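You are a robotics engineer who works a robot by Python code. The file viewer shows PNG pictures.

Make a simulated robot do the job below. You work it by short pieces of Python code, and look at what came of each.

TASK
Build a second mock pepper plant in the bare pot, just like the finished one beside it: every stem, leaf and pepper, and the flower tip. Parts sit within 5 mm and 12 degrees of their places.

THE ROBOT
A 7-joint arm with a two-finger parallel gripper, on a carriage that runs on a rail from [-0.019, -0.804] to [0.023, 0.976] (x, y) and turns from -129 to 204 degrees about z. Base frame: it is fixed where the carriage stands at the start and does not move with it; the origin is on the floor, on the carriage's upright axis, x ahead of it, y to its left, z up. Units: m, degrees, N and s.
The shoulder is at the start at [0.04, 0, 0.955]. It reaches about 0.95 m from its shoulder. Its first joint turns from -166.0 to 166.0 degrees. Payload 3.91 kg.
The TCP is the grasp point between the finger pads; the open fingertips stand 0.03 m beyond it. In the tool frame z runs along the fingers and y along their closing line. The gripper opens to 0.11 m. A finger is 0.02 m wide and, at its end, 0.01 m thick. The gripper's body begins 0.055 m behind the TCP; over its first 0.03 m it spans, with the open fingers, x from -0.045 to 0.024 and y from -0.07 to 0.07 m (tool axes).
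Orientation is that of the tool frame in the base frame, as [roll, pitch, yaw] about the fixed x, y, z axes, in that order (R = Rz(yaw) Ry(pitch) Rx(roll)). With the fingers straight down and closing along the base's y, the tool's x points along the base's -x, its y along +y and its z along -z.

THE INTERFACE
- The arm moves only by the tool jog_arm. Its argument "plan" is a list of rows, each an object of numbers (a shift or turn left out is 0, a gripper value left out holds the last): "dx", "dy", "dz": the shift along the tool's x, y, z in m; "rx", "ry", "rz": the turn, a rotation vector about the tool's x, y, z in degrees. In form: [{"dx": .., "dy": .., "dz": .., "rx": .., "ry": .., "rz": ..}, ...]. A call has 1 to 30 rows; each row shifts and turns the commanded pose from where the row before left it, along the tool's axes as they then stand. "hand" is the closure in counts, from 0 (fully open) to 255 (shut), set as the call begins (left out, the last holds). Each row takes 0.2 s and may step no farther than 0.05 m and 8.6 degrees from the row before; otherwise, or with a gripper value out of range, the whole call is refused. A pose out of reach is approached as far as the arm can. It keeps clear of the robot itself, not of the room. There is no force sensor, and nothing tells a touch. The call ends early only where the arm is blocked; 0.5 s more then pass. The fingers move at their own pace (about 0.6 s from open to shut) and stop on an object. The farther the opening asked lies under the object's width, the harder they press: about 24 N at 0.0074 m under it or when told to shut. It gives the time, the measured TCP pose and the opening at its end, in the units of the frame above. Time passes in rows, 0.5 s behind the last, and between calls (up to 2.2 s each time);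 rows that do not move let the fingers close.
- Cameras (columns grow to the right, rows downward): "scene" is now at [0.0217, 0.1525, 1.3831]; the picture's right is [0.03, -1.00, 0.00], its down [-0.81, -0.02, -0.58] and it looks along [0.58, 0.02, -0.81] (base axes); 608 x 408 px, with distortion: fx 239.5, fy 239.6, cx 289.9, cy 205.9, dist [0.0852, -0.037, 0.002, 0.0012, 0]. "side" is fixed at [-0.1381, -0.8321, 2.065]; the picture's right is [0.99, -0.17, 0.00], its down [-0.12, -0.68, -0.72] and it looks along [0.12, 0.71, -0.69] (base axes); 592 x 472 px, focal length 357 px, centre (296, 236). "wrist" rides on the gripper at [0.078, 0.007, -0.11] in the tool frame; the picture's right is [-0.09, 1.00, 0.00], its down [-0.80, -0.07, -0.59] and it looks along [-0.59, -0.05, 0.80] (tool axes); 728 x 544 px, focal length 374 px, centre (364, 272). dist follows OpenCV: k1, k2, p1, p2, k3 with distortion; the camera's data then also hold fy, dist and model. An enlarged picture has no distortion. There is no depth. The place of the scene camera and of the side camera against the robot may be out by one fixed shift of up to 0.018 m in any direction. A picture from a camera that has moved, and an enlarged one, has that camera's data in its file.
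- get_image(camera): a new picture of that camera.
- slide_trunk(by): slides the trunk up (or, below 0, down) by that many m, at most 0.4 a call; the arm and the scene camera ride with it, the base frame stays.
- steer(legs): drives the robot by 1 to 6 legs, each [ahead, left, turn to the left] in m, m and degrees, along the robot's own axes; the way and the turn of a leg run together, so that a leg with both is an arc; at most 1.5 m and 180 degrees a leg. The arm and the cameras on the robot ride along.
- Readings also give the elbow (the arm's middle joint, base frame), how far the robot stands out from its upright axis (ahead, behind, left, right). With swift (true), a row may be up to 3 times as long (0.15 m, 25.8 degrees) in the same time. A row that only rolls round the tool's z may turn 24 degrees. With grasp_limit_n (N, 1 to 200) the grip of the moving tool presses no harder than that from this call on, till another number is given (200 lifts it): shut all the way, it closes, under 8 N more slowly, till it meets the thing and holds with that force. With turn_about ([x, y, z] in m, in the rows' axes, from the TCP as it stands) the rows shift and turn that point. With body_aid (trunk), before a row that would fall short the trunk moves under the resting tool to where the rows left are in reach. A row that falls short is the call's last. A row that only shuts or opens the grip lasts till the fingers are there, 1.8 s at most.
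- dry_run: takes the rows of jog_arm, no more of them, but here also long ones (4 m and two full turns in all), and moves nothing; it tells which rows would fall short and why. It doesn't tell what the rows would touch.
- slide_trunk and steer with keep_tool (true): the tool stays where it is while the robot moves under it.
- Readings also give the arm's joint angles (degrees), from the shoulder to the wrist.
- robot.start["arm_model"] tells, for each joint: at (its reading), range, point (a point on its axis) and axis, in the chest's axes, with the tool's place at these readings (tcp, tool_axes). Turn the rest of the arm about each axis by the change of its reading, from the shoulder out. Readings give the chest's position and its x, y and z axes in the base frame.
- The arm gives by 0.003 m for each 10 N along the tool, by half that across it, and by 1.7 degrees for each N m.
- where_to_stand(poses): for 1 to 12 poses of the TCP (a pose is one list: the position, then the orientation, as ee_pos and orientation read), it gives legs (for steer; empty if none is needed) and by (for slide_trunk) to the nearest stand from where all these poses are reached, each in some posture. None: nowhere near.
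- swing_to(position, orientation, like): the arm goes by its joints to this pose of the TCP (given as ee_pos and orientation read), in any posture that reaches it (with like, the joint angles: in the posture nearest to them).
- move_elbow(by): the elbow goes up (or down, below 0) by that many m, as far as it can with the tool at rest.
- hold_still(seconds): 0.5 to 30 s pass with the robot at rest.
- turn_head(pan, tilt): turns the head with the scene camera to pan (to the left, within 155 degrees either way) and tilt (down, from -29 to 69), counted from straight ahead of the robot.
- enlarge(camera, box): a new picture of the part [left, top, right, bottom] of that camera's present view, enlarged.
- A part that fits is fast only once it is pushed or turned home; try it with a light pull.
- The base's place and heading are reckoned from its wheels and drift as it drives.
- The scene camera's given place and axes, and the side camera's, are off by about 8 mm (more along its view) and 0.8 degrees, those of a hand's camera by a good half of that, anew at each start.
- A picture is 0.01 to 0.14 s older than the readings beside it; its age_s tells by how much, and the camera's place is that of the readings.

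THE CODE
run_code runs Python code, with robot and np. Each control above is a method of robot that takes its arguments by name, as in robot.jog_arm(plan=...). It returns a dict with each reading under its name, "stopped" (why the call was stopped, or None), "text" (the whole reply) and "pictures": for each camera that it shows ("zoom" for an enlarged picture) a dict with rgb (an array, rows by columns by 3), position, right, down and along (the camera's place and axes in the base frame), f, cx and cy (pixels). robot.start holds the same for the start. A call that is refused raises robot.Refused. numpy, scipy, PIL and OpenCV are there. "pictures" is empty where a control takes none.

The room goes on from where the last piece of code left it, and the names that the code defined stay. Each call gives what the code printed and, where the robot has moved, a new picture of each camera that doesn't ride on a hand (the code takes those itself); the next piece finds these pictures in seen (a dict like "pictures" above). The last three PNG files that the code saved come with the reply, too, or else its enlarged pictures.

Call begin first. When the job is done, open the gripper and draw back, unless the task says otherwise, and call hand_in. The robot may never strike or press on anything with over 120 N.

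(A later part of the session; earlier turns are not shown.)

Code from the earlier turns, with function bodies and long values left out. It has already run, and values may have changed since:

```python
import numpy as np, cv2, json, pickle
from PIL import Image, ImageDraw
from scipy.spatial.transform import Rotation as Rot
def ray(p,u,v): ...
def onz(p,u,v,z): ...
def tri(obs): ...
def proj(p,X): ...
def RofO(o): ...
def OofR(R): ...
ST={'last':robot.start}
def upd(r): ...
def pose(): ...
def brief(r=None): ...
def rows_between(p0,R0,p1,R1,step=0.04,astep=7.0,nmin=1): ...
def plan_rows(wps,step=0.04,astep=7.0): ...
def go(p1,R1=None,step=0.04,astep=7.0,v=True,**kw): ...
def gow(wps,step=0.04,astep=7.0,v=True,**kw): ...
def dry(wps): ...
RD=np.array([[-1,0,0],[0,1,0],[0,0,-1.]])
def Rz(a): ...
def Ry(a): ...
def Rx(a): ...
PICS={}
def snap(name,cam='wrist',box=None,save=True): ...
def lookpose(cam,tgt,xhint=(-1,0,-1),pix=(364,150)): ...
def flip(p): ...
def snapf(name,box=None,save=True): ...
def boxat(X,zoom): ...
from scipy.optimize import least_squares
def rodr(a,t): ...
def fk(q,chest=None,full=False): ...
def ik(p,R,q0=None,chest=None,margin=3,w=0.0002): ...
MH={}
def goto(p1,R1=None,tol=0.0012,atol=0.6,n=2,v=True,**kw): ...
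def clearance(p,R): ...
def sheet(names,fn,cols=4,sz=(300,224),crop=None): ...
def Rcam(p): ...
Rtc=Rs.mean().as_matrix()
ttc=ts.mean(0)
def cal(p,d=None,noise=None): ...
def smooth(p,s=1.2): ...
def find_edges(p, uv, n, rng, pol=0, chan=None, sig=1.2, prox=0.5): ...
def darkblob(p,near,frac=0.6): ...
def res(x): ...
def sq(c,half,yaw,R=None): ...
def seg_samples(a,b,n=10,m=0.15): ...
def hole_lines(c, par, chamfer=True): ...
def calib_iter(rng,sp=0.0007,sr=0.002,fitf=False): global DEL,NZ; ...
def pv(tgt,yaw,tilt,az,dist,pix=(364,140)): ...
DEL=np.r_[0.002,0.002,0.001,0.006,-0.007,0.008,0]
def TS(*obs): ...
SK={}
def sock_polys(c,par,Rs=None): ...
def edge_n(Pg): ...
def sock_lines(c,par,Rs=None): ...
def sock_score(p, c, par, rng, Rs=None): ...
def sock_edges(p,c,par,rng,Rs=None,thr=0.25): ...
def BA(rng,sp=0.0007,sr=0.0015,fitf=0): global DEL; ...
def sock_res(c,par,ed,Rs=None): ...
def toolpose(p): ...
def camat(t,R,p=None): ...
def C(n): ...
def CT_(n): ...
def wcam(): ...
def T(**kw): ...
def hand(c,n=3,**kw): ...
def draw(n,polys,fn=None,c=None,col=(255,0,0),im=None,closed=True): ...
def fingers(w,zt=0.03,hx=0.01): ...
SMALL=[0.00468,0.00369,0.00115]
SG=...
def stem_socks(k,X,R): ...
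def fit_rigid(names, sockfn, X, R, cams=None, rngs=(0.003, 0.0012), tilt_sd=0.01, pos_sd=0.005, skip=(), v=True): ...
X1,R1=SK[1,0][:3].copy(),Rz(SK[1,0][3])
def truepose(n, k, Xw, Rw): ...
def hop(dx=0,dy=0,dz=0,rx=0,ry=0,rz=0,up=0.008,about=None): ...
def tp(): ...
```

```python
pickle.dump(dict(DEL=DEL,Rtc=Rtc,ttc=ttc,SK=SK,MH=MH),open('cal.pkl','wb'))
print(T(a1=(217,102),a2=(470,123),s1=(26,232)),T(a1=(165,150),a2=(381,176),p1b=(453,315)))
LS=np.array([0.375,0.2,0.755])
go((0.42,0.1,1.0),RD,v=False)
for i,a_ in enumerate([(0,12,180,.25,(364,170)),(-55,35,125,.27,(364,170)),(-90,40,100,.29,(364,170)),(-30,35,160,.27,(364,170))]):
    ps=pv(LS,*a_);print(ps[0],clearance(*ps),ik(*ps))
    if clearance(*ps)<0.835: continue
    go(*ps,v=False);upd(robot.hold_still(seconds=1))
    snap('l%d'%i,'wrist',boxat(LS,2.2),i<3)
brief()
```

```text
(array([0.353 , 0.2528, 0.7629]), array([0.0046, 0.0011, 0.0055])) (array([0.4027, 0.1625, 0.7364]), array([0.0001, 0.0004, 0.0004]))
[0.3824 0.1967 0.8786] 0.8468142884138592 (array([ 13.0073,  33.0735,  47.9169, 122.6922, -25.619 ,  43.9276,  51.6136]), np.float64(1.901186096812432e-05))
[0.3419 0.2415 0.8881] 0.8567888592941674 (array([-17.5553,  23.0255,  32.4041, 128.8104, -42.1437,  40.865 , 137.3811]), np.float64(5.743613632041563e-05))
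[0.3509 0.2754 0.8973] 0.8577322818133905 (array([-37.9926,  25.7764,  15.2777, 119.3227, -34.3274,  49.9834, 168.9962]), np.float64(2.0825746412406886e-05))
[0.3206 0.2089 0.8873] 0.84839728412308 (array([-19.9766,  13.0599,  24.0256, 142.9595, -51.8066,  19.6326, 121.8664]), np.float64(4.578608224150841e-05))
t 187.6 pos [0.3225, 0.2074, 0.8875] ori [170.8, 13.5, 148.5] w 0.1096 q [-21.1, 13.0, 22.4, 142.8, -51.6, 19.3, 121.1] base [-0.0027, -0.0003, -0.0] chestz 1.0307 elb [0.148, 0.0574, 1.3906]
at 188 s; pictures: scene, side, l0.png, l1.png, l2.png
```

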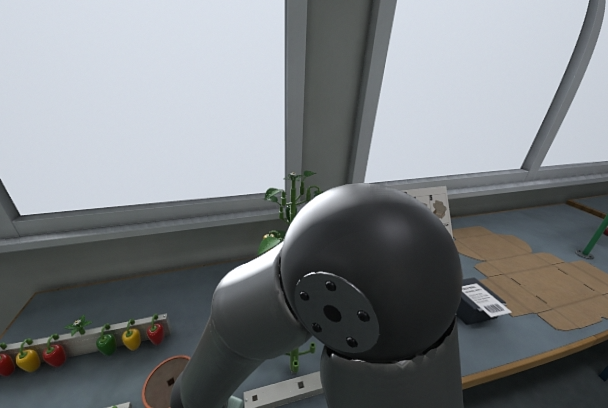

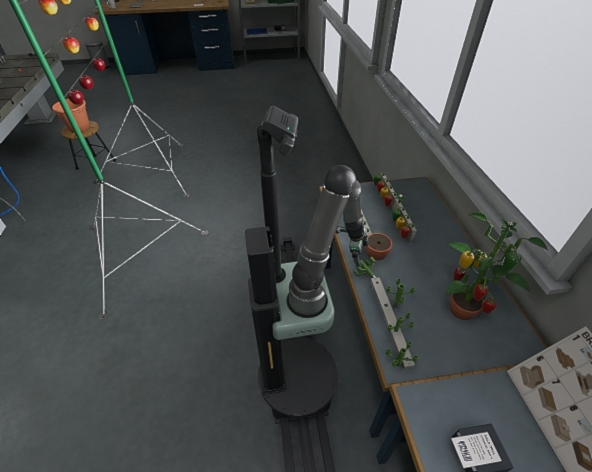

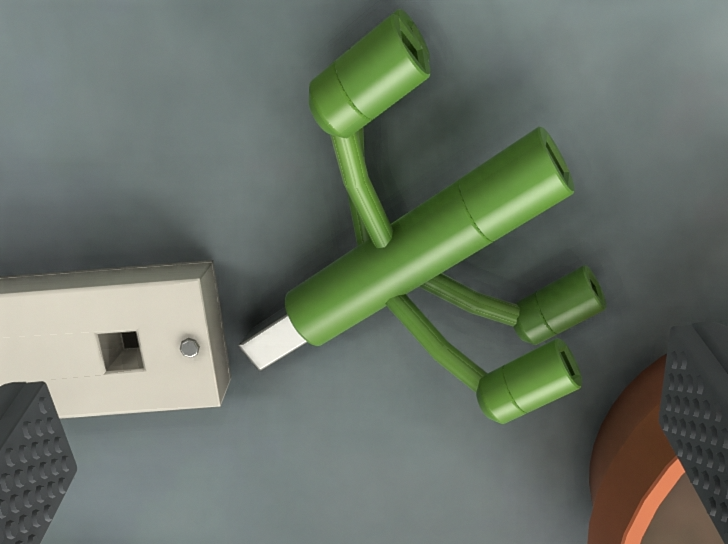

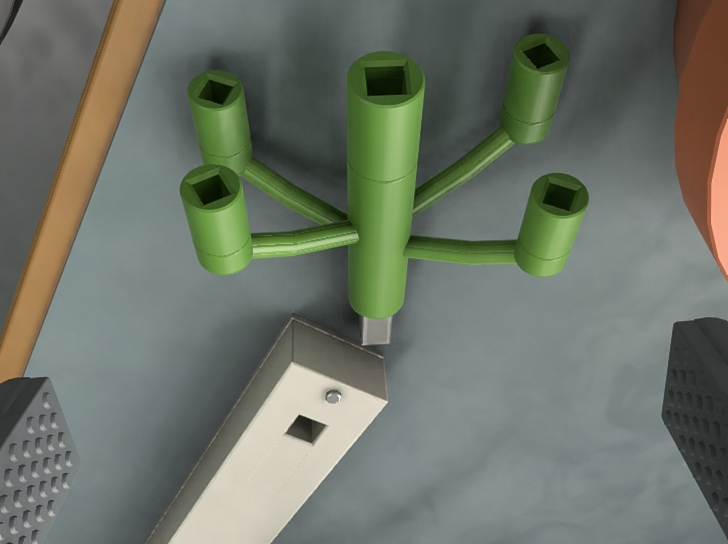

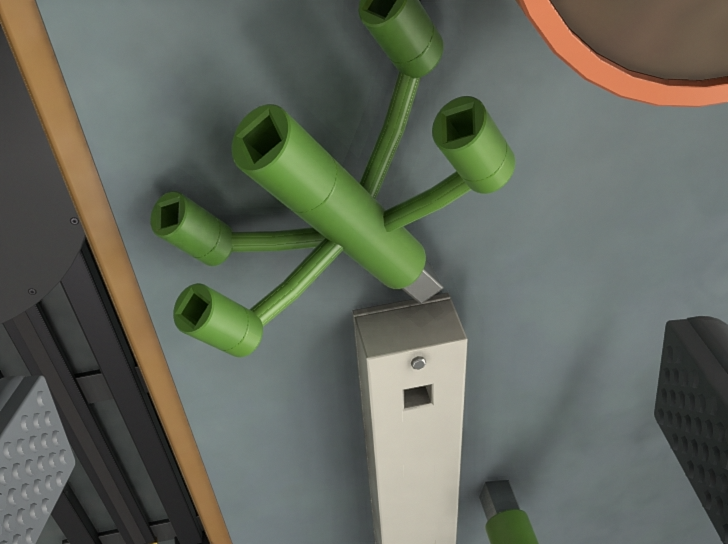

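```python
top,e0=T(l0=(557,162),l1=(386,80),l2=(261,138));pe,e1=T(l0=(251,356),l1=(375,343),l2=(431,293))
cups=[T(l1=(216,91),l2=(168,213)),T(l0=(414,44),l1=(211,187),l2=(193,307)),T(l0=(595,289),l1=(541,54),l2=(380,5)),T(l0=(571,364),l1=(560,194),l2=(459,123))]
print(top,e0,pe,e1)
Q=np.array([c[0] for c in cups])
# axis from the peg's centre: visible peg end edge is ~5 mm above the axis
ax=top-(pe-[0,0,0.005]);print('len',np.linalg.norm(ax));ax/=np.linalg.norm(ax)
ey=np.cross([0,0,1],ax);ey/=np.linalg.norm(ey);ex=np.cross(ey,ax);R3=np.stack([ex,ey,ax],1);print(R3)
for c,e_ in cups:
    d=R3.T@(c-top);print(c,e_.max().round(4),'az %.1f r %.1f dz %.1f'%(np.degrees(np.arctan2(d[1],d[0]))%360,np.hypot(*d[:2])*1e3,d[2]*1e3))
```

```text
[0.3504 0.2548 0.7582] [0.0002 0.0005 0.0005] [0.4045 0.1598 0.728 ] [0.0002 0.0007 0.0006]
len 0.11479794619718403
[[-0.1517 -0.8689 -0.4713]
 [ 0.2662 -0.4951  0.8271]
 [-0.9519  0.      0.3064]]
[0.3166 0.2221 0.7355] 0.0006 az 68.4 r 49.0 dz -18.1
[0.3199 0.2169 0.7761] 0.0006 az 116.4 r 50.5 dz -11.5
[0.391  0.2728 0.7345] 0.0011 az 295.6 r 49.1 dz -11.5
[0.4028 0.2562 0.7717] 0.0005 az 246.2 r 50.6 dz -19.3
at 188 s; pictures: none, as the robot has not moved
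```

```python
for a1,a2 in ((65,245),(70,245),(70,250),(65,250)):
    SG[3]=dict(top=[0.0057,0.0047,0.0011],cups=[(115,-.012),(245 if a2==245 else a2,-.020),(295,-.012),(a1,-.020)])
    print(a1,a2);out=fit_rigid(['l1','l2','l3'],lambda X,R:stem_socks(3,X,R),top,R3@Rz(0.7),tilt_sd=0.05,rngs=(0.003,0.002,0.0015))
    if (a1,a2)==(70,245): X3,R3f=out
SG[3]=dict(top=[0.0057,0.0047,0.0011],cups=[(115,-.012),(245,-.020),(295,-.012),(70,-.020)])
def circ(X,R,r,dz=0,n=32):
    t=np.linspace(0,2*np.pi,n,endpoint=False);return X+np.stack([r*np.cos(t),r*np.sin(t),0*t+dz],1)@R.T
def sock_draw(S,R): return [sq(s[:3],s[4],0,R@Rz(s[3])) for s in S]
draw('l1',sock_draw(stem_socks(3,X3,R3f),R3f)+[circ(X3,R3f,0.0095),circ(X3,R3f,0.0095,-0.09),sq(X3-R3f[:,2]*0.11,0.0045,0,R3f)],'o1.png')
draw('l0',sock_draw(stem_socks(3,X3,R3f),R3f)+[circ(X3,R3f,0.0095),circ(X3,R3f,0.0095,-0.09),sq(X3-R3f[:,2]*0.11,0.0045,0,R3f)],'o2.png')
print(R3f)
```

```text
65 245
fit [0, 1, 2, 3, 4, 0, 1, 4, 0, 1, 2, 3, 4] X [349.8606 255.7183 759.9748] rpy [  4.02  72.14 124.12] res 0.67/2.7 sd [0.03 0.02 0.06]
70 245
fit [0, 1, 2, 3, 0, 1, 0, 1, 2, 3, 4] X [349.9284 255.7963 760.0762] rpy [  2.97  71.69 123.09] res 0.59/7.7 sd [0.03 0.03 0.08]
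70 250
fit [0, 1, 2, 3, 4, 0, 1, 4, 0, 1, 2, 3, 4] X [350.1183 255.9646 760.9498] rpy [  0.66  69.34 120.12] res 1.38/7.7 sd [0.04 0.04 0.1 ]
65 250
fit [0, 1, 3, 4, 0, 1, 4, 0, 1, 3, 4] X [349.8524 255.6611 759.914 ] rpy [  4.09  72.1  124.14] res 0.53/2.8 sd [0.03 0.03 0.07]
[[-0.1716 -0.8636 -0.4741]
 [ 0.2633 -0.504   0.8226]
 [-0.9493  0.0163  0.3138]]
at 188 s; pictures: o1.png, o2.png
```

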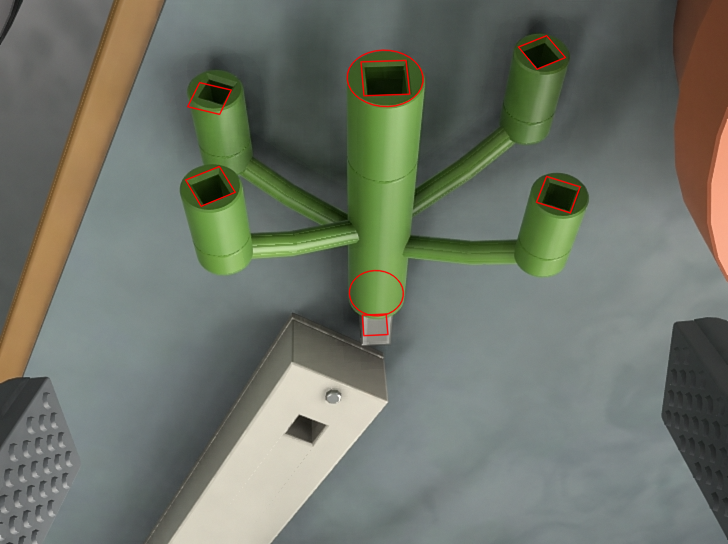

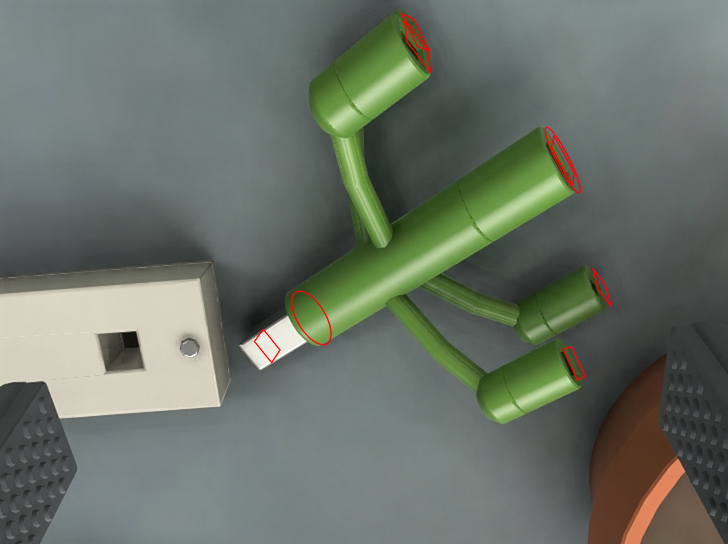

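```python
SG[3]=dict(top=[0.0057,0.0047,0.0011],cups=[(115,-.012),(245,-.020),(295,-.012),(65,-.020)])
X3,R3f=fit_rigid(['l1','l2','l3'],lambda X,R:stem_socks(3,X,R),top,R3@Rz(0.7),tilt_sd=0.05,rngs=(0.003,0.002,0.0015))
a=R3f[:,2];ah=np.r_[a[:2],0];ah/=np.linalg.norm(ah);tl=np.radians(35)
zt=-np.cos(tl)*np.array([0,0,1])-np.sin(tl)*ah;xt=-np.cos(tl)*ah+np.sin(tl)*np.array([0,0,1]);RG=np.stack([xt,np.cross(zt,xt),zt],1)
PG=X3-0.014*a-0.018*zt
print(PG,OofR(RG),ik(PG,RG,q0=[20,40,60,110,-40,60,-60]))
Rin=RG.T@R3f;Xin=RG.T@(X3-PG)
H1=np.array([0.3897,0.123,0.750])
for yaw in (178.8,268.8,-1.2):
    Rt=Rz(yaw)@Rin.T;pt=H1+[0,0,0.09]-Rt@Xin
    print(yaw,pt,OofR(Rt),ik(pt,Rt,q0=[20,40,60,110,-40,60,-100 if yaw>0 else 0]))
Image.fromarray(PICS['c11_h1']['rgb']).save('o1.png')
```

```text
fit [0, 1, 2, 3, 4, 0, 1, 4, 0, 1, 2, 3, 4] X [349.8606 255.7183 759.9748] rpy [  4.02  72.14 124.12] res 0.67/2.7 sd [0.03 0.02 0.06]
[0.3514 0.2531 0.7704] [180.     -35.     -60.1049] (array([-20.4466,  55.0821,  40.9172, 118.4375, -73.9458,  69.9459,  -5.1749]), np.float64(3.282974607335457e-05))
178.8 [0.4006 0.1225 0.8403] [180.      37.1895  -2.495 ] (array([  29.6112,   61.6579,   60.0304,  107.7437,  -32.6959,   75.8563, -128.9985]), np.float64(1.2694179709015532e-05))
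268.8 [0.3902 0.1339 0.8403] [-180.       37.1895   87.505 ] (array([  20.0985,   79.6508,   79.0003,  119.5644,  -79.4357,  112.    , -169.    ]), np.float64(0.0005291901678514925))
-1.2 [0.3788 0.1235 0.8403] [180.      37.1895 177.505 ] (array([ -8.5488,  28.492 ,  24.8704, 144.    ,  58.7199, -36.3897, -30.2085]), np.float64(0.043847739534251855))
at 188 s; pictures: o1.png
```

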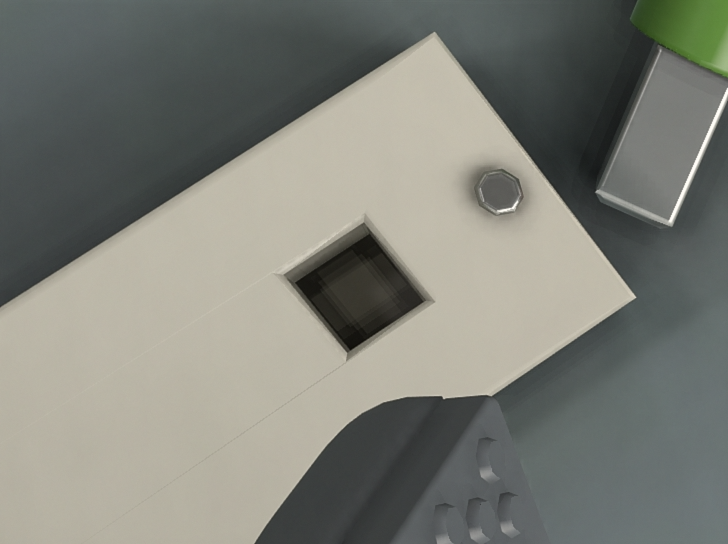

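```python
def fit_sock(names,par,free=(0,1,2,3),rngs=(0.003,0.0015),v=True):
    par=np.array(par,float);cams=[C(n) for n in names];free=list(free)
    for rng in rngs:
        E=[(c,sock_edges(PICS[n],c,par,int(rng*c['f']/((par[:3]-c['position'])@c['along'])),thr=0.12)) for n,c in zip(names,cams)]
        E=[e for e in E if len(e[1])>=3]
        def res(x):
            q=par.copy();q[free]=x[:len(free)];nz=x[len(free):].reshape(-1,3);out=[]
            for (c,ed),d in zip(E,nz):
                q2=q.copy();q2[:3]+=d;out.append(sock_res(c,q2,ed)/0.4)
            return np.r_[np.concatenate(out),nz.ravel()/0.0005,(q[:3]-par[:3])/0.005]
        s=least_squares(res,np.r_[par[free],np.zeros(3*len(E))],x_scale=np.r_[[1 if i==3 else .001 for i in free],[.001]*3*len(E)],loss='soft_l1',f_scale=2)
        par[free]=s.x[:len(free)]
    if v:print(len(E),par*[1e3,1e3,1e3,1,1e3,1e3,1e3],'res %.2f'%(np.median(abs(s.fun[:-3-3*len(E)]))*.4))
    return par
HOLE1=fit_sock([n for n in PICS if n.endswith('_h1')]+['l0','l1','l2'],np.r_[0.3897,0.123,0.750,-1,0.0067,0.0057,0.001],free=range(6))
POT=fit_sock([n for n in PICS if n.endswith('_pot')],SK['pot',0],free=range(7))
hand(187)
wp=[((0.38,0.22,0.95),RD),((0.37,0.25,0.95),Rz(60)@RD),((0.35,0.28,0.93),Rz(120)@RD),(PG-0.10*zt,RG),(PG-0.045*zt,RG)]
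dry(wp)
```

```text
9 [393.2271 124.5165 749.5428  -1.8008   6.4533   5.9855   1.    ] res 0.39
12 [464.1514 327.3083 795.0591  22.495    8.7166   7.1929   1.4684] res 0.07
every row is in reach
at 189 s; pictures: scene, side
```

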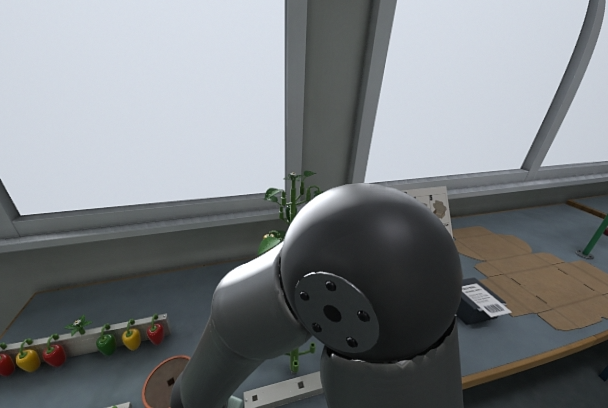

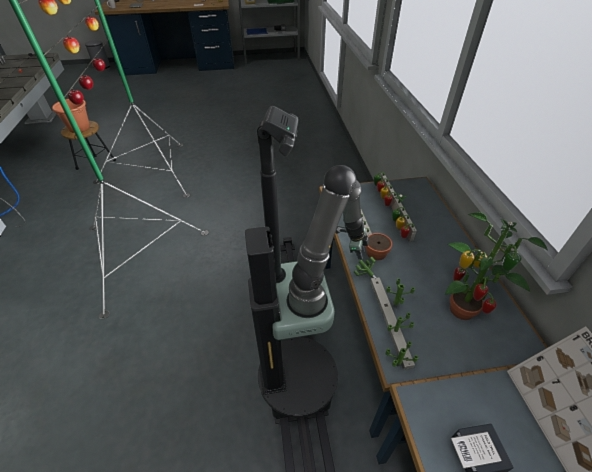

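```python
CMD=list(pose())
def blend(g=0.35):
    p,R=pose();d=p-CMD[0];rv=Rot.from_matrix(R@CMD[1].T).as_rotvec()
    CMD[0]=CMD[0]+d*(g if np.linalg.norm(d)<0.0025 else 0.85)
    CMD[1]=Rot.from_rotvec(rv*(g*0.6 if np.linalg.norm(rv)<0.015 else 0.85)).as_matrix()@CMD[1]
def jog(plan,settle=0.5,bl=True,**kw):
    r=upd(robot.jog_arm(plan=plan,**kw))
    for w in plan:
        CMD[0]=CMD[0]+CMD[1]@np.array([w.get(k,0) for k in('dx','dy','dz')])
        CMD[1]=CMD[1]@Rot.from_rotvec([w.get(k,0) for k in('rx','ry','rz')],degrees=True).as_matrix()
    if r['stopped']:
        print('STOPPED',r['text'][:400]);CMD[:]=pose();return r
    if settle:
        upd(robot.hold_still(seconds=settle))
        if bl: blend()
    return r
def trunk(by,keep=False):
    r=upd(robot.slide_trunk(by=float(by),**(dict(keep_tool=True) if keep else {})))
    if not keep: CMD[0]=CMD[0]+[0,0,by]
    if r['stopped']: print('TRUNK STOPPED',r['stopped'])
    return r
def plan_rows(wps,step=0.04,astep=7.0):
    p,R=CMD;rows=[]
    for p1,R1 in wps:
        p1=np.array(p1,float); R1=R if R1 is None else R1
        rows+=rows_between(p,R,p1,R1,step,astep);p,R=p1,R1
    return rows
def gow(wps,step=0.04,astep=7.0,v=True,**kw):
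    rows=plan_rows(wps,step,astep)
    for i in range(0,len(rows),30):
        r=jog(rows[i:i+30],settle=0.7 if i+30>=len(rows) else 0,**kw)
        if r['stopped']: raise RuntimeError('stopped: '+str(r['stopped']))
    if v: brief()
    return r
def goto(p1,R1=None,v=True,**kw):
    p1=np.array(p1,float);R1=CMD[1].copy() if R1 is None else R1
    go(p1,R1,v=False,**kw)
    for i in range(2):
        if np.linalg.norm(CMD[0]-p1)>0.0008 or Rot.from_matrix(CMD[1].T@R1).magnitude()>0.006: go(p1,R1,v=False)
    if v: brief()
gow(wp[:-1]);goto(*wp[-1],step=0.02)
def stem_draw(k,X,R):
    r=SG[k]['r'];L=SG[k]['L'];h=SG[k]['peg'];pl=SG[k]['pl']
    out=sock_draw(stem_socks(k,X,R),R)+[circ(X,R,r),circ(X,R,r,-L),sq(X-R[:,2]*(L+pl),h,0,R)]
    out+=[np.array([u,v]) for u,v in zip(sq(X-R[:,2]*L,h,0,R),sq(X-R[:,2]*(L+pl),h,0,R))]
    return out
SG[1].update(r=0.0125,L=0.115,peg=0.007,pl=0.03);SG[2].update(r=0.011,L=0.09,peg=0.00625,pl=0.025);SG[3].update(r=0.0095,L=0.09,peg=0.0055,pl=0.025);SG[4].update(r=0.008,L=0.09,peg=0.0045,pl=0.025)
snap('g0','wrist',boxat(X3-0.05*a,1.7),False);draw('g0',stem_draw(3,X3,R3f),'o1.png');
```

```text
t 196.0 pos [0.3213, 0.3035, 0.8535] ori [-179.6, -34.8, -60.0] w 0.0301 q [-24.4, 46.5, 46.8, 115.2, -61.6, 75.9, -10.6] base [-0.0027, -0.0003, -0.0] chestz 1.0305 elb [0.2965, 0.1481, 1.2704]  
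t 197.7 pos [0.3392, 0.2754, 0.8062] ori [-179.6, -34.8, -60.0] w 0.0301 q [-22.6, 51.0, 43.0, 117.3, -68.4, 71.7, -7.7] base [-0.0027, -0.0003, -0.0] chestz 1.0313 elb [0.3205, 0.1424, 1.2487]
at 198 s; pictures: scene, side, o1.png
```

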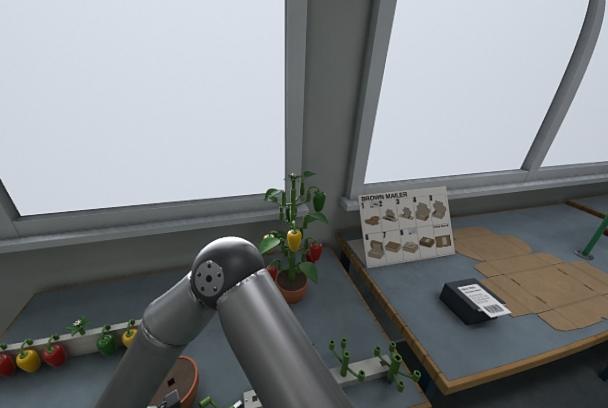

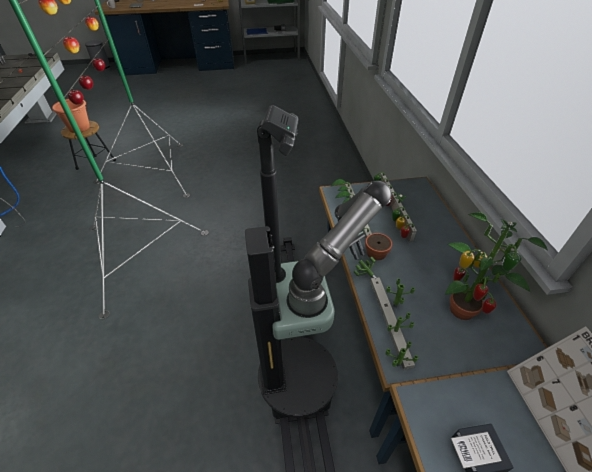

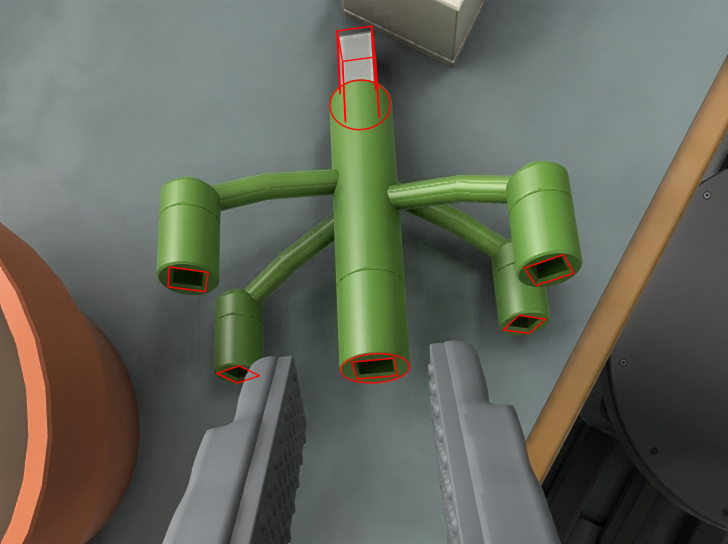

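```python
goto(PG,RG,step=0.01)
snap('g1','wrist',boxat(X3-0.05*a,1.7),False);draw('g1',stem_draw(3,X3,R3f),'o1.png')
print(hand(255,n=8,grasp_limit_n=12)); print(hand(255,n=3,grasp_limit_n=200))
upd(robot.hold_still(seconds=0.5));brief()
snap('g2','wrist',boxat(X3-0.05*a,1.7),False);draw('g2',stem_draw(3,X3,R3f),'o2.png');
```

```text
t 201.0 pos [0.3511, 0.2517, 0.769] ori [-180.0, -35.0, -59.8] w 0.0301 q [-22.1, 54.5, 38.8, 118.1, -73.2, 68.4, -5.8] base [-0.0027, -0.0003, -0.0] chestz 1.0313 elb [0.3348, 0.146, 1.2288]  
0.0189
0.0185
t 204.3 pos [0.3511, 0.2517, 0.769] ori [180.0, -35.0, -60.3] w 0.0185 q [-22.0, 54.5, 38.9, 117.9, -72.9, 68.5, -5.7] base [-0.0027, -0.0003, -0.0] chestz 1.0313 elb [0.3348, 0.146, 1.2288]
at 204 s; pictures: scene, side, o1.png, o2.png
```

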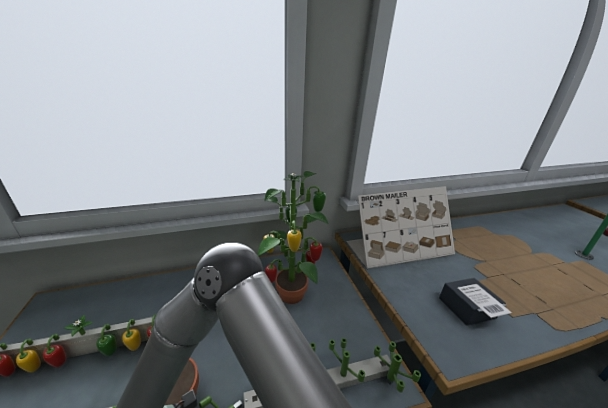

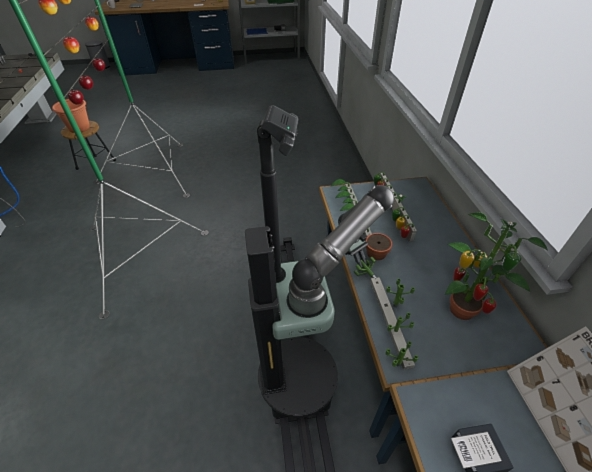

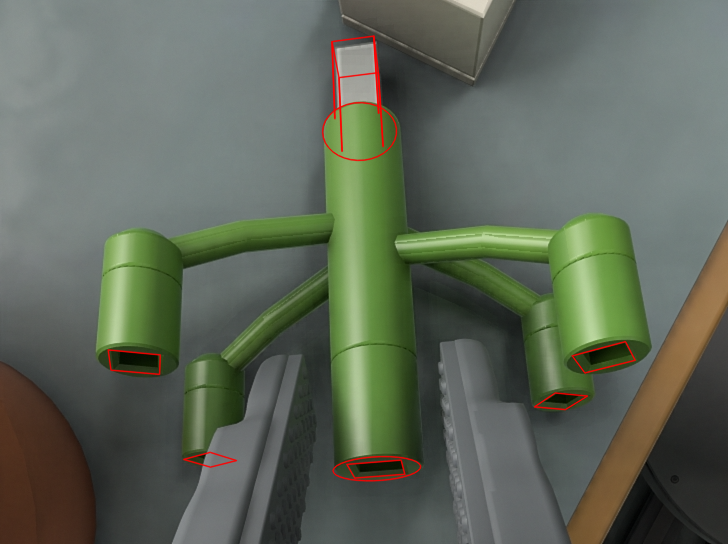

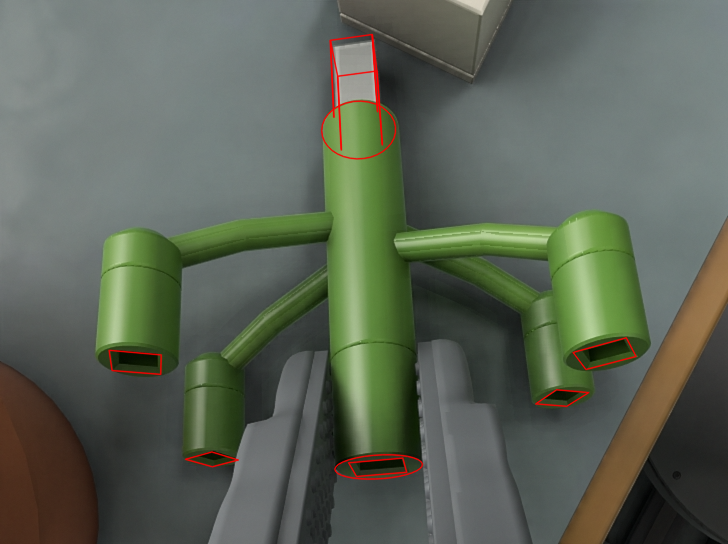

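```python
t_,R_=toolpose(PICS['g2']);Xh=R_.T@(X3-t_);Rh=R_.T@R3f
go(CMD[0]+[0,0,0.02],step=0.01,v=False)
go(CMD[0]+[0,0,0.13],step=0.02)
def tbox(Xt,zoom):
    u,v=proj(camat(np.zeros(3),np.eye(3)),Xt)[0];w=728/zoom/2;h=544/zoom/2
    u=min(max(u,w),728-w);v=min(max(v,h),544-h)
    return [round(u-w),round(v-h),round(u+w),round(v+h)]
snap('g3','wrist',tbox(Xh-0.05*Rh[:,2],1.7),False)
print(Xh*1000,OofR(Rh))
o=fit_rigid(['g3'],lambda X,R:stem_socks(3,X,R),Xh,Rh,cams=[CT_('g3')],tilt_sd=0.05)
draw('g3',stem_draw(3,Xh,Rh),'o1.png',CT_('g3'))
snap('g4','wrist',tbox(Xh-0.10*Rh[:,2],6),False)
draw('g4',stem_draw(3,*o),'o2.png',CT_('g4'));
```

```text
t 208.4 pos [0.3517, 0.2536, 0.9187] ori [180.0, -35.0, -60.3] w 0.0185 q [-13.4, 35.7, 50.7, 119.1, -57.6, 76.0, -21.1] base [-0.0027, -0.0003, -0.0] chestz 1.0318 elb [0.2648, 0.0847, 1.3261]  
[-7.6824 -0.1349  5.4287] [-179.1754  -37.1128  178.3067]
fit [0, 1, 2, 3, 4] X [-7.7273  0.0973  5.5051] rpy [-178.88  -37.29  178.14] res 0.28/1.2 sd [0.04 0.03 0.06]
at 208 s; pictures: scene, side, o1.png, o2.png
```

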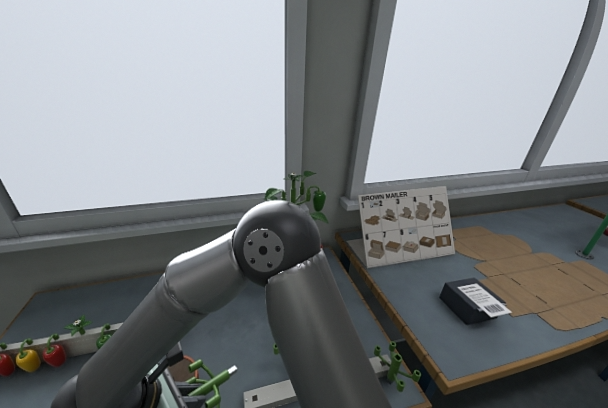

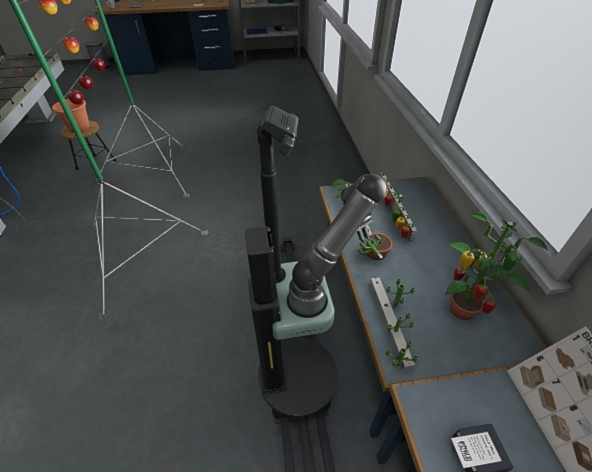

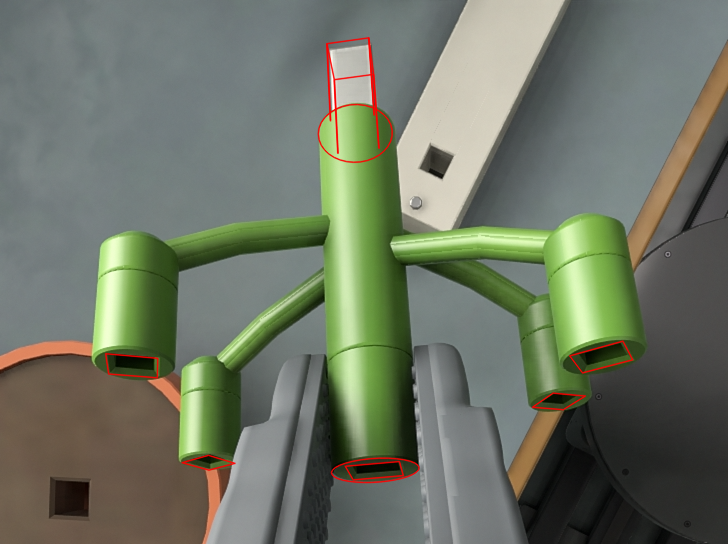

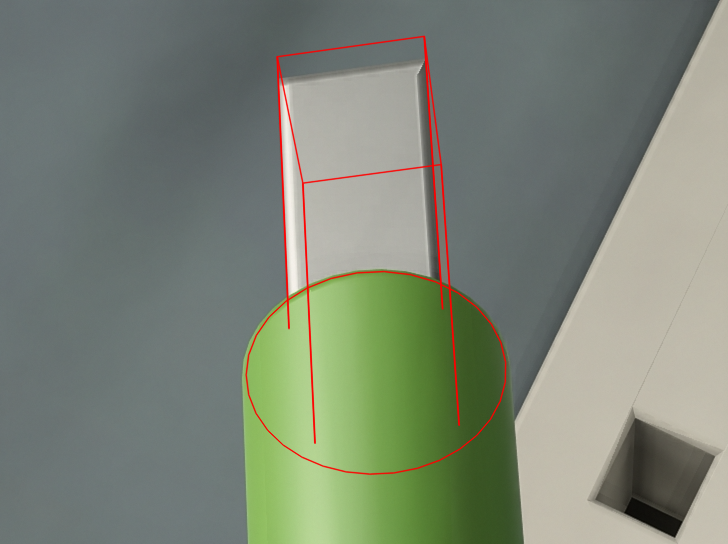

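```python
Xh,Rh=o;SG[3].update(r=0.0097,pl=0.0235);SG[2].update(pl=0.0235);SG[4].update(pl=0.0235)
HOLE1[3]=-1.3
def tool_for(Xw,Rw,Xh,Rh):
    Rt=Rw@Rh.T;return Xw-Rt@Xh,Rt
pt,Rt=tool_for(HOLE1[:3]+[0,0,0.1135+0.03],Rz(178.7),Xh,Rh)
wp=[((0.37,0.21,0.99),Rz(135)@RD),((0.40,0.15,0.99),Rz(170)@RD@Ry(-25)),(pt+[0,0,0.07],Rt),(pt,Rt)]
print(pt,OofR(Rt),OofR(wp[1][1]));dry(wp)
```

```text
[0.4027 0.1242 0.8927] [179.994   37.303   -2.7863] [180.  25. -10.]
every row is in reach
at 208 s; pictures: scene, side
```

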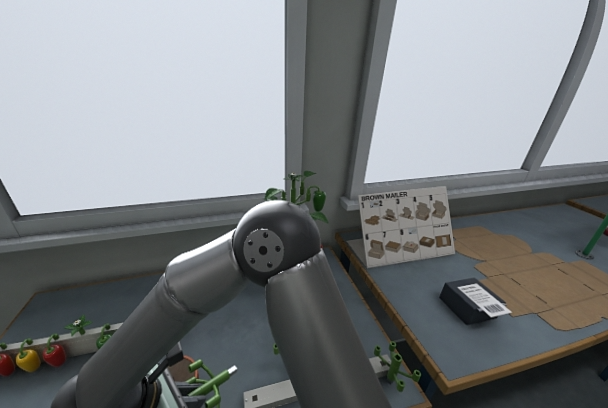

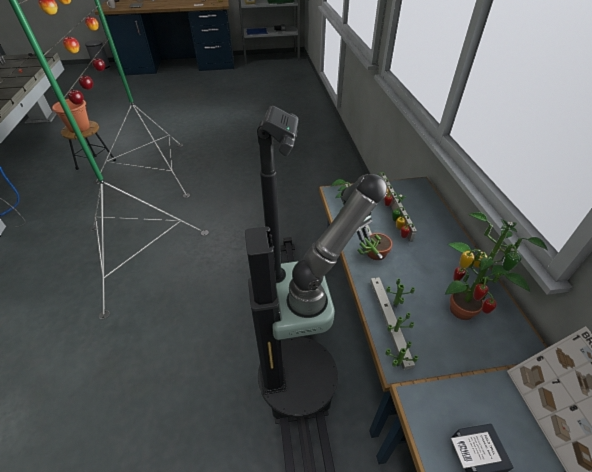

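```python
gow(wp[:-1],step=0.03,astep=6);goto(*wp[-1],step=0.02)
snap('g5','wrist',boxat(HOLE1[:3]+[0,0,0.015],4),False)
t_,R_=toolpose(PICS['g5'])
draw('g5',stem_draw(3,t_+R_@Xh,R_@Rh)+[sq(HOLE1[:3],HOLE1[4],HOLE1[3]),sq(HOLE1[:3]-[0,0,.001],HOLE1[5],HOLE1[3])],'o1.png');
```

```text
t 213.2 pos [0.4042, 0.1251, 0.9641] ori [-179.9, 37.5, -2.9] w 0.0185 q [37.0, 60.3, 79.0, 104.9, -29.7, 91.6, -120.7] base [-0.0027, -0.0003, -0.0] chestz 1.0298 elb [0.3309, -0.1722, 1.2143]  
t 216.4 pos [0.4014, 0.124, 0.893] ori [-179.9, 37.5, -2.9] w 0.0185 q [35.2, 65.7, 73.4, 107.1, -35.7, 85.6, -120.8] base [-0.0027, -0.0003, -0.0] chestz 1.0299 elb [0.3451, -0.1717, 1.1756]
at 216 s; pictures: scene, side, o1.png
```

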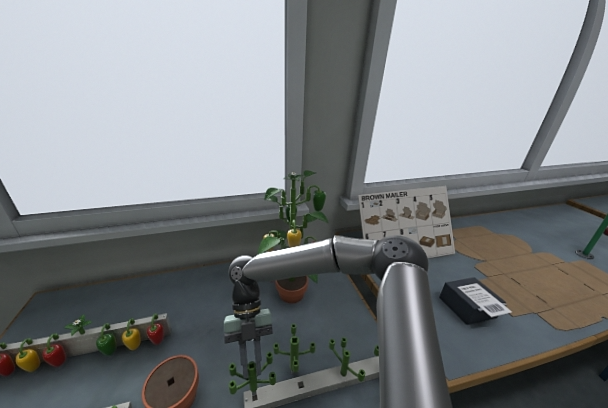

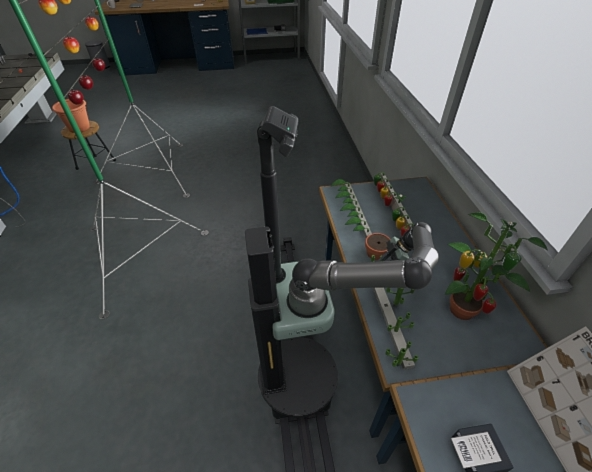

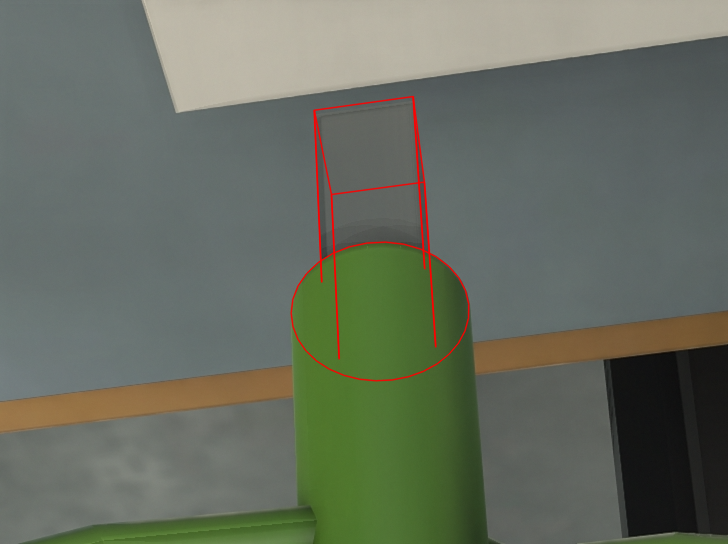

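```python
trunk(-0.026)
def holefit(n,hole,thr=0.1,rng=0.002,sd=(0.0007,0.0007,0.0005)):
    c=C(n);par=hole.copy()
    for rg in (rng,0.001):
        ed=sock_edges(PICS[n],c,par,int(rg*c['f']/((par[:3]-c['position'])@c['along'])),thr=thr)
        if len(ed)<3: return None
        def res(x):
            q=hole.copy();q[:4]+=x;return np.r_[sock_res(c,q,ed)/1.0,x[:3]/sd,x[3]/1.0]
        s=least_squares(res,np.zeros(4),x_scale=[.001]*3+[1],loss='soft_l1',f_scale=2);par=hole.copy();par[:4]+=s.x
    return par
snap('g6','wrist',boxat(HOLE1[:3]+[0,0,0.005],6),False)
t_,R_=toolpose(PICS['g6']);Xw,Rw=t_+R_@Xh,R_@Rh
tip=Xw-Rw[:,2]*0.1135;print(tip*1000,OofR(Rw),HOLE1[:4])
draw('g6',[stem_draw(3,Xw,Rw)[7]]+[sq(HOLE1[:3],HOLE1[4],HOLE1[3])],'o1.png');
```

```text
[390.7903 125.4412 753.4274] [  0.0039  -0.2134 178.5405] [ 0.3932  0.1245  0.7495 -1.3   ]
at 217 s; pictures: scene, side, o1.png
```

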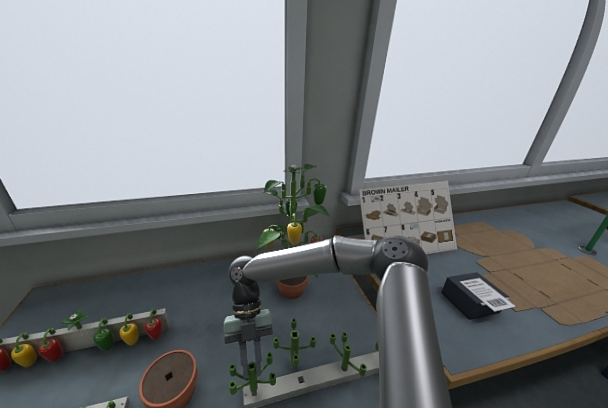

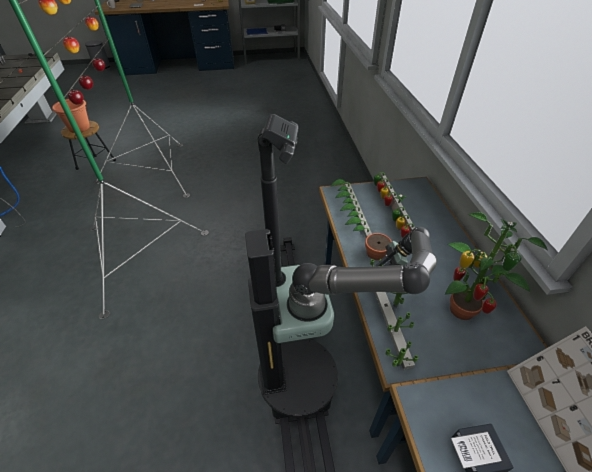

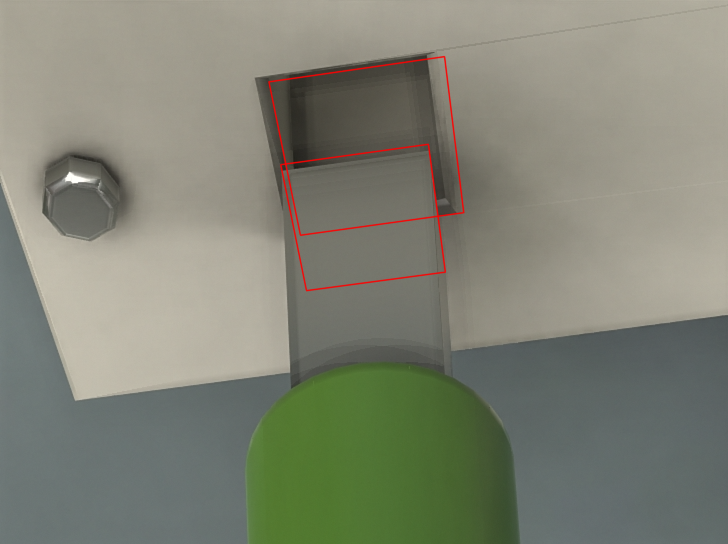

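```python
def nudge(dw,rotw=None,settle=0.5):
    d=CMD[1].T@np.array(dw,float);row=dict(dx=float(d[0]),dy=float(d[1]),dz=float(d[2]))
    if rotw is not None:
        a=CMD[1].T@np.array(rotw,float);row.update(rx=float(a[0]),ry=float(a[1]),rz=float(a[2]))
    return jog([row],settle=settle)
def pegview(n,hole,Xh,Rh,k,zoom=6,fn='o1.png'):
    snap(n,'wrist',boxat(hole[:3]+[0,0,0.005],zoom),False)
    t_,R_=toolpose(PICS[n]);Xw,Rw=t_+R_@Xh,R_@Rh
    tip=Xw-Rw[:,2]*(SG[k]['L']+SG[k]['pl']);print('tip',tip*1000,OofR(Rw))
    im=draw(n,[sq(tip,SG[k]['peg'],0,Rw)])
    draw(n,[sq(np.r_[tip[:2],hole[2]],hole[4],hole[3])],fn,col=(0,255,255),im=im)
    return tip
HOLE1[4]=0.0068
nudge([0.0025,-0.0003,0]);pegview('g7',HOLE1,Xh,Rh,3);
```

```text
tip [394.1857 125.8475 752.8607] [ -0.0386  -0.2281 178.609 ]
at 218 s; pictures: scene, side, o1.png
```

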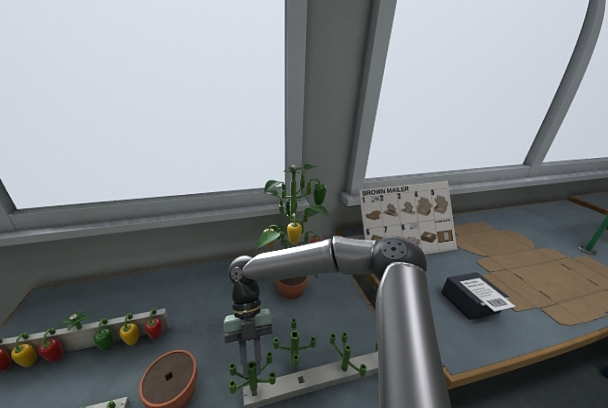

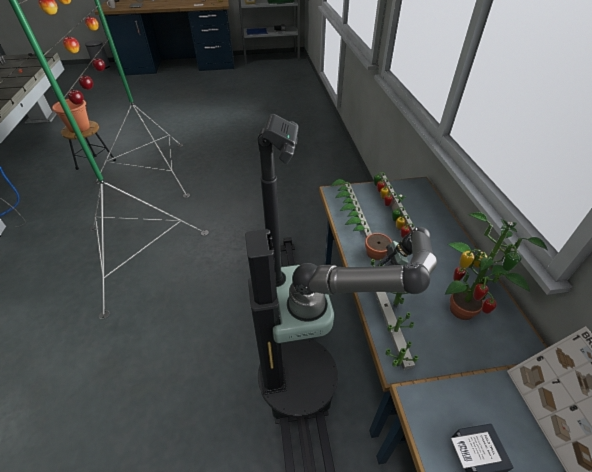

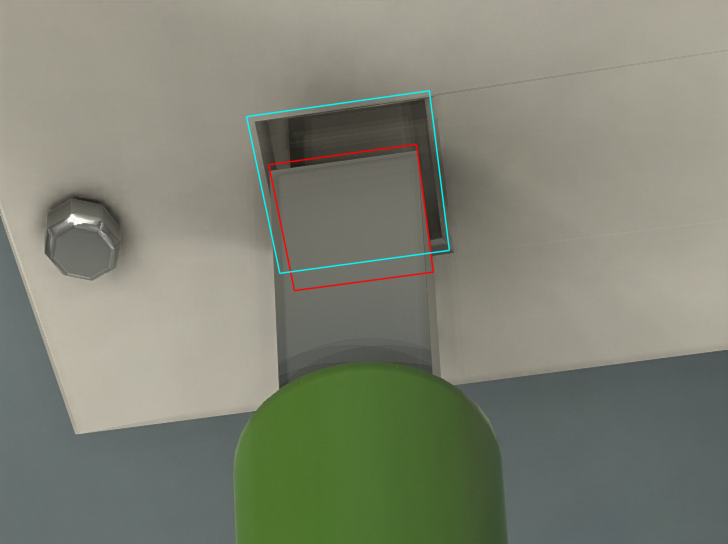

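```python
trunk(-0.003);trunk(-0.003);pegview('g8',HOLE1,Xh,Rh,3)
def inhand(k,Xh,Rh,n='ih',zoom=1.7,dz=0.05,**kw):
    snap(n,'wrist',tbox(Xh-dz*Rh[:,2],zoom),False)
    return fit_rigid([n],lambda X,R:stem_socks(k,X,R),Xh,Rh,cams=[CT_(n)],tilt_sd=0.05,**kw)
inhand(3,Xh,Rh);
```

```text
tip [393.9026 125.042  745.9075] [ -0.0371  -0.225  178.5919]
fit [0, 1, 2, 3, 4] X [-7.7491  0.0963  5.5387] rpy [-178.99  -37.16  178.23] res 0.31/2.2 sd [0.03 0.02 0.05]
at 220 s; pictures: scene, side, o1.png
```

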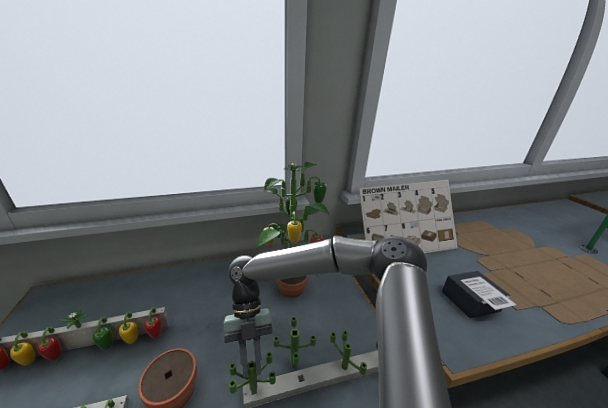

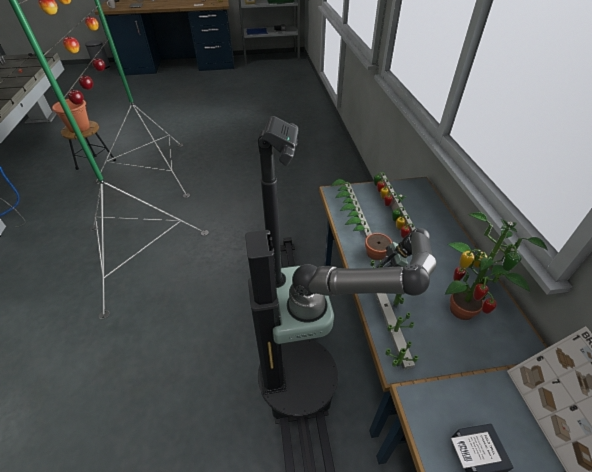

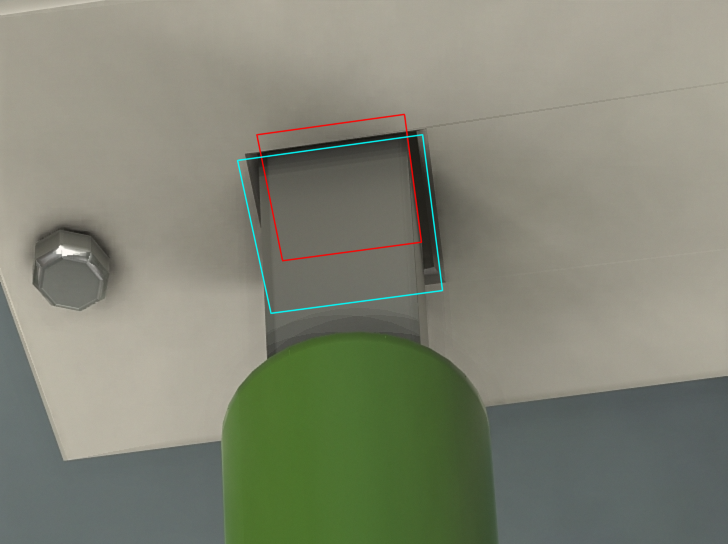

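```python
for by in (-0.008,-0.007,-0.004):
    trunk(by);o=inhand(3,Xh,Rh);print(pose()[0])
t_,R_=toolpose(PICS['ih']);print((t_+R_@o[0])*1000)
snap('g9','wrist',tbox(Xh-0.09*Rh[:,2],4))
hand(187,n=4)
jog([dict(dz=-0.01)]*3+[dict(dz=-0.02)]*2)
snap('g10','wrist',boxat(HOLE1[:3]+[0,0,0.06],1.7))
X3,R3f=fit_rigid(['g10'],lambda X,R:stem_socks(3,X,R),HOLE1[:3]+[0,0,0.09],Rz(178.7))
```

```text
fit [0, 1, 2, 3, 4] X [-7.7521  0.0985  5.5565] rpy [-178.87  -37.21  178.1 ] res 0.27/2.0 sd [0.03 0.02 0.05]
[0.4046 0.1245 0.8518]
fit [0, 1, 2, 3, 4] X [-7.7465  0.0958  5.5519] rpy [-178.85  -37.21  178.08] res 0.26/1.3 sd [0.03 0.02 0.05]
[0.4044 0.125  0.845 ]
fit [0, 1, 2, 3, 4] X [-7.7288  0.0752  5.544 ] rpy [-178.76  -37.23  178.  ] res 0.28/1.2 sd [0.03 0.02 0.05]
[0.4042 0.1242 0.8407]
[394.697  124.7032 841.1298]
fit [0, 1, 2, 3, 4] X [394.6481 124.0538 839.9381] rpy [ -0.1    0.   178.64] res 0.15/1.0 sd [0.1  0.04 0.07]
at 225 s; pictures: scene, side, g9.png, g10.png
```

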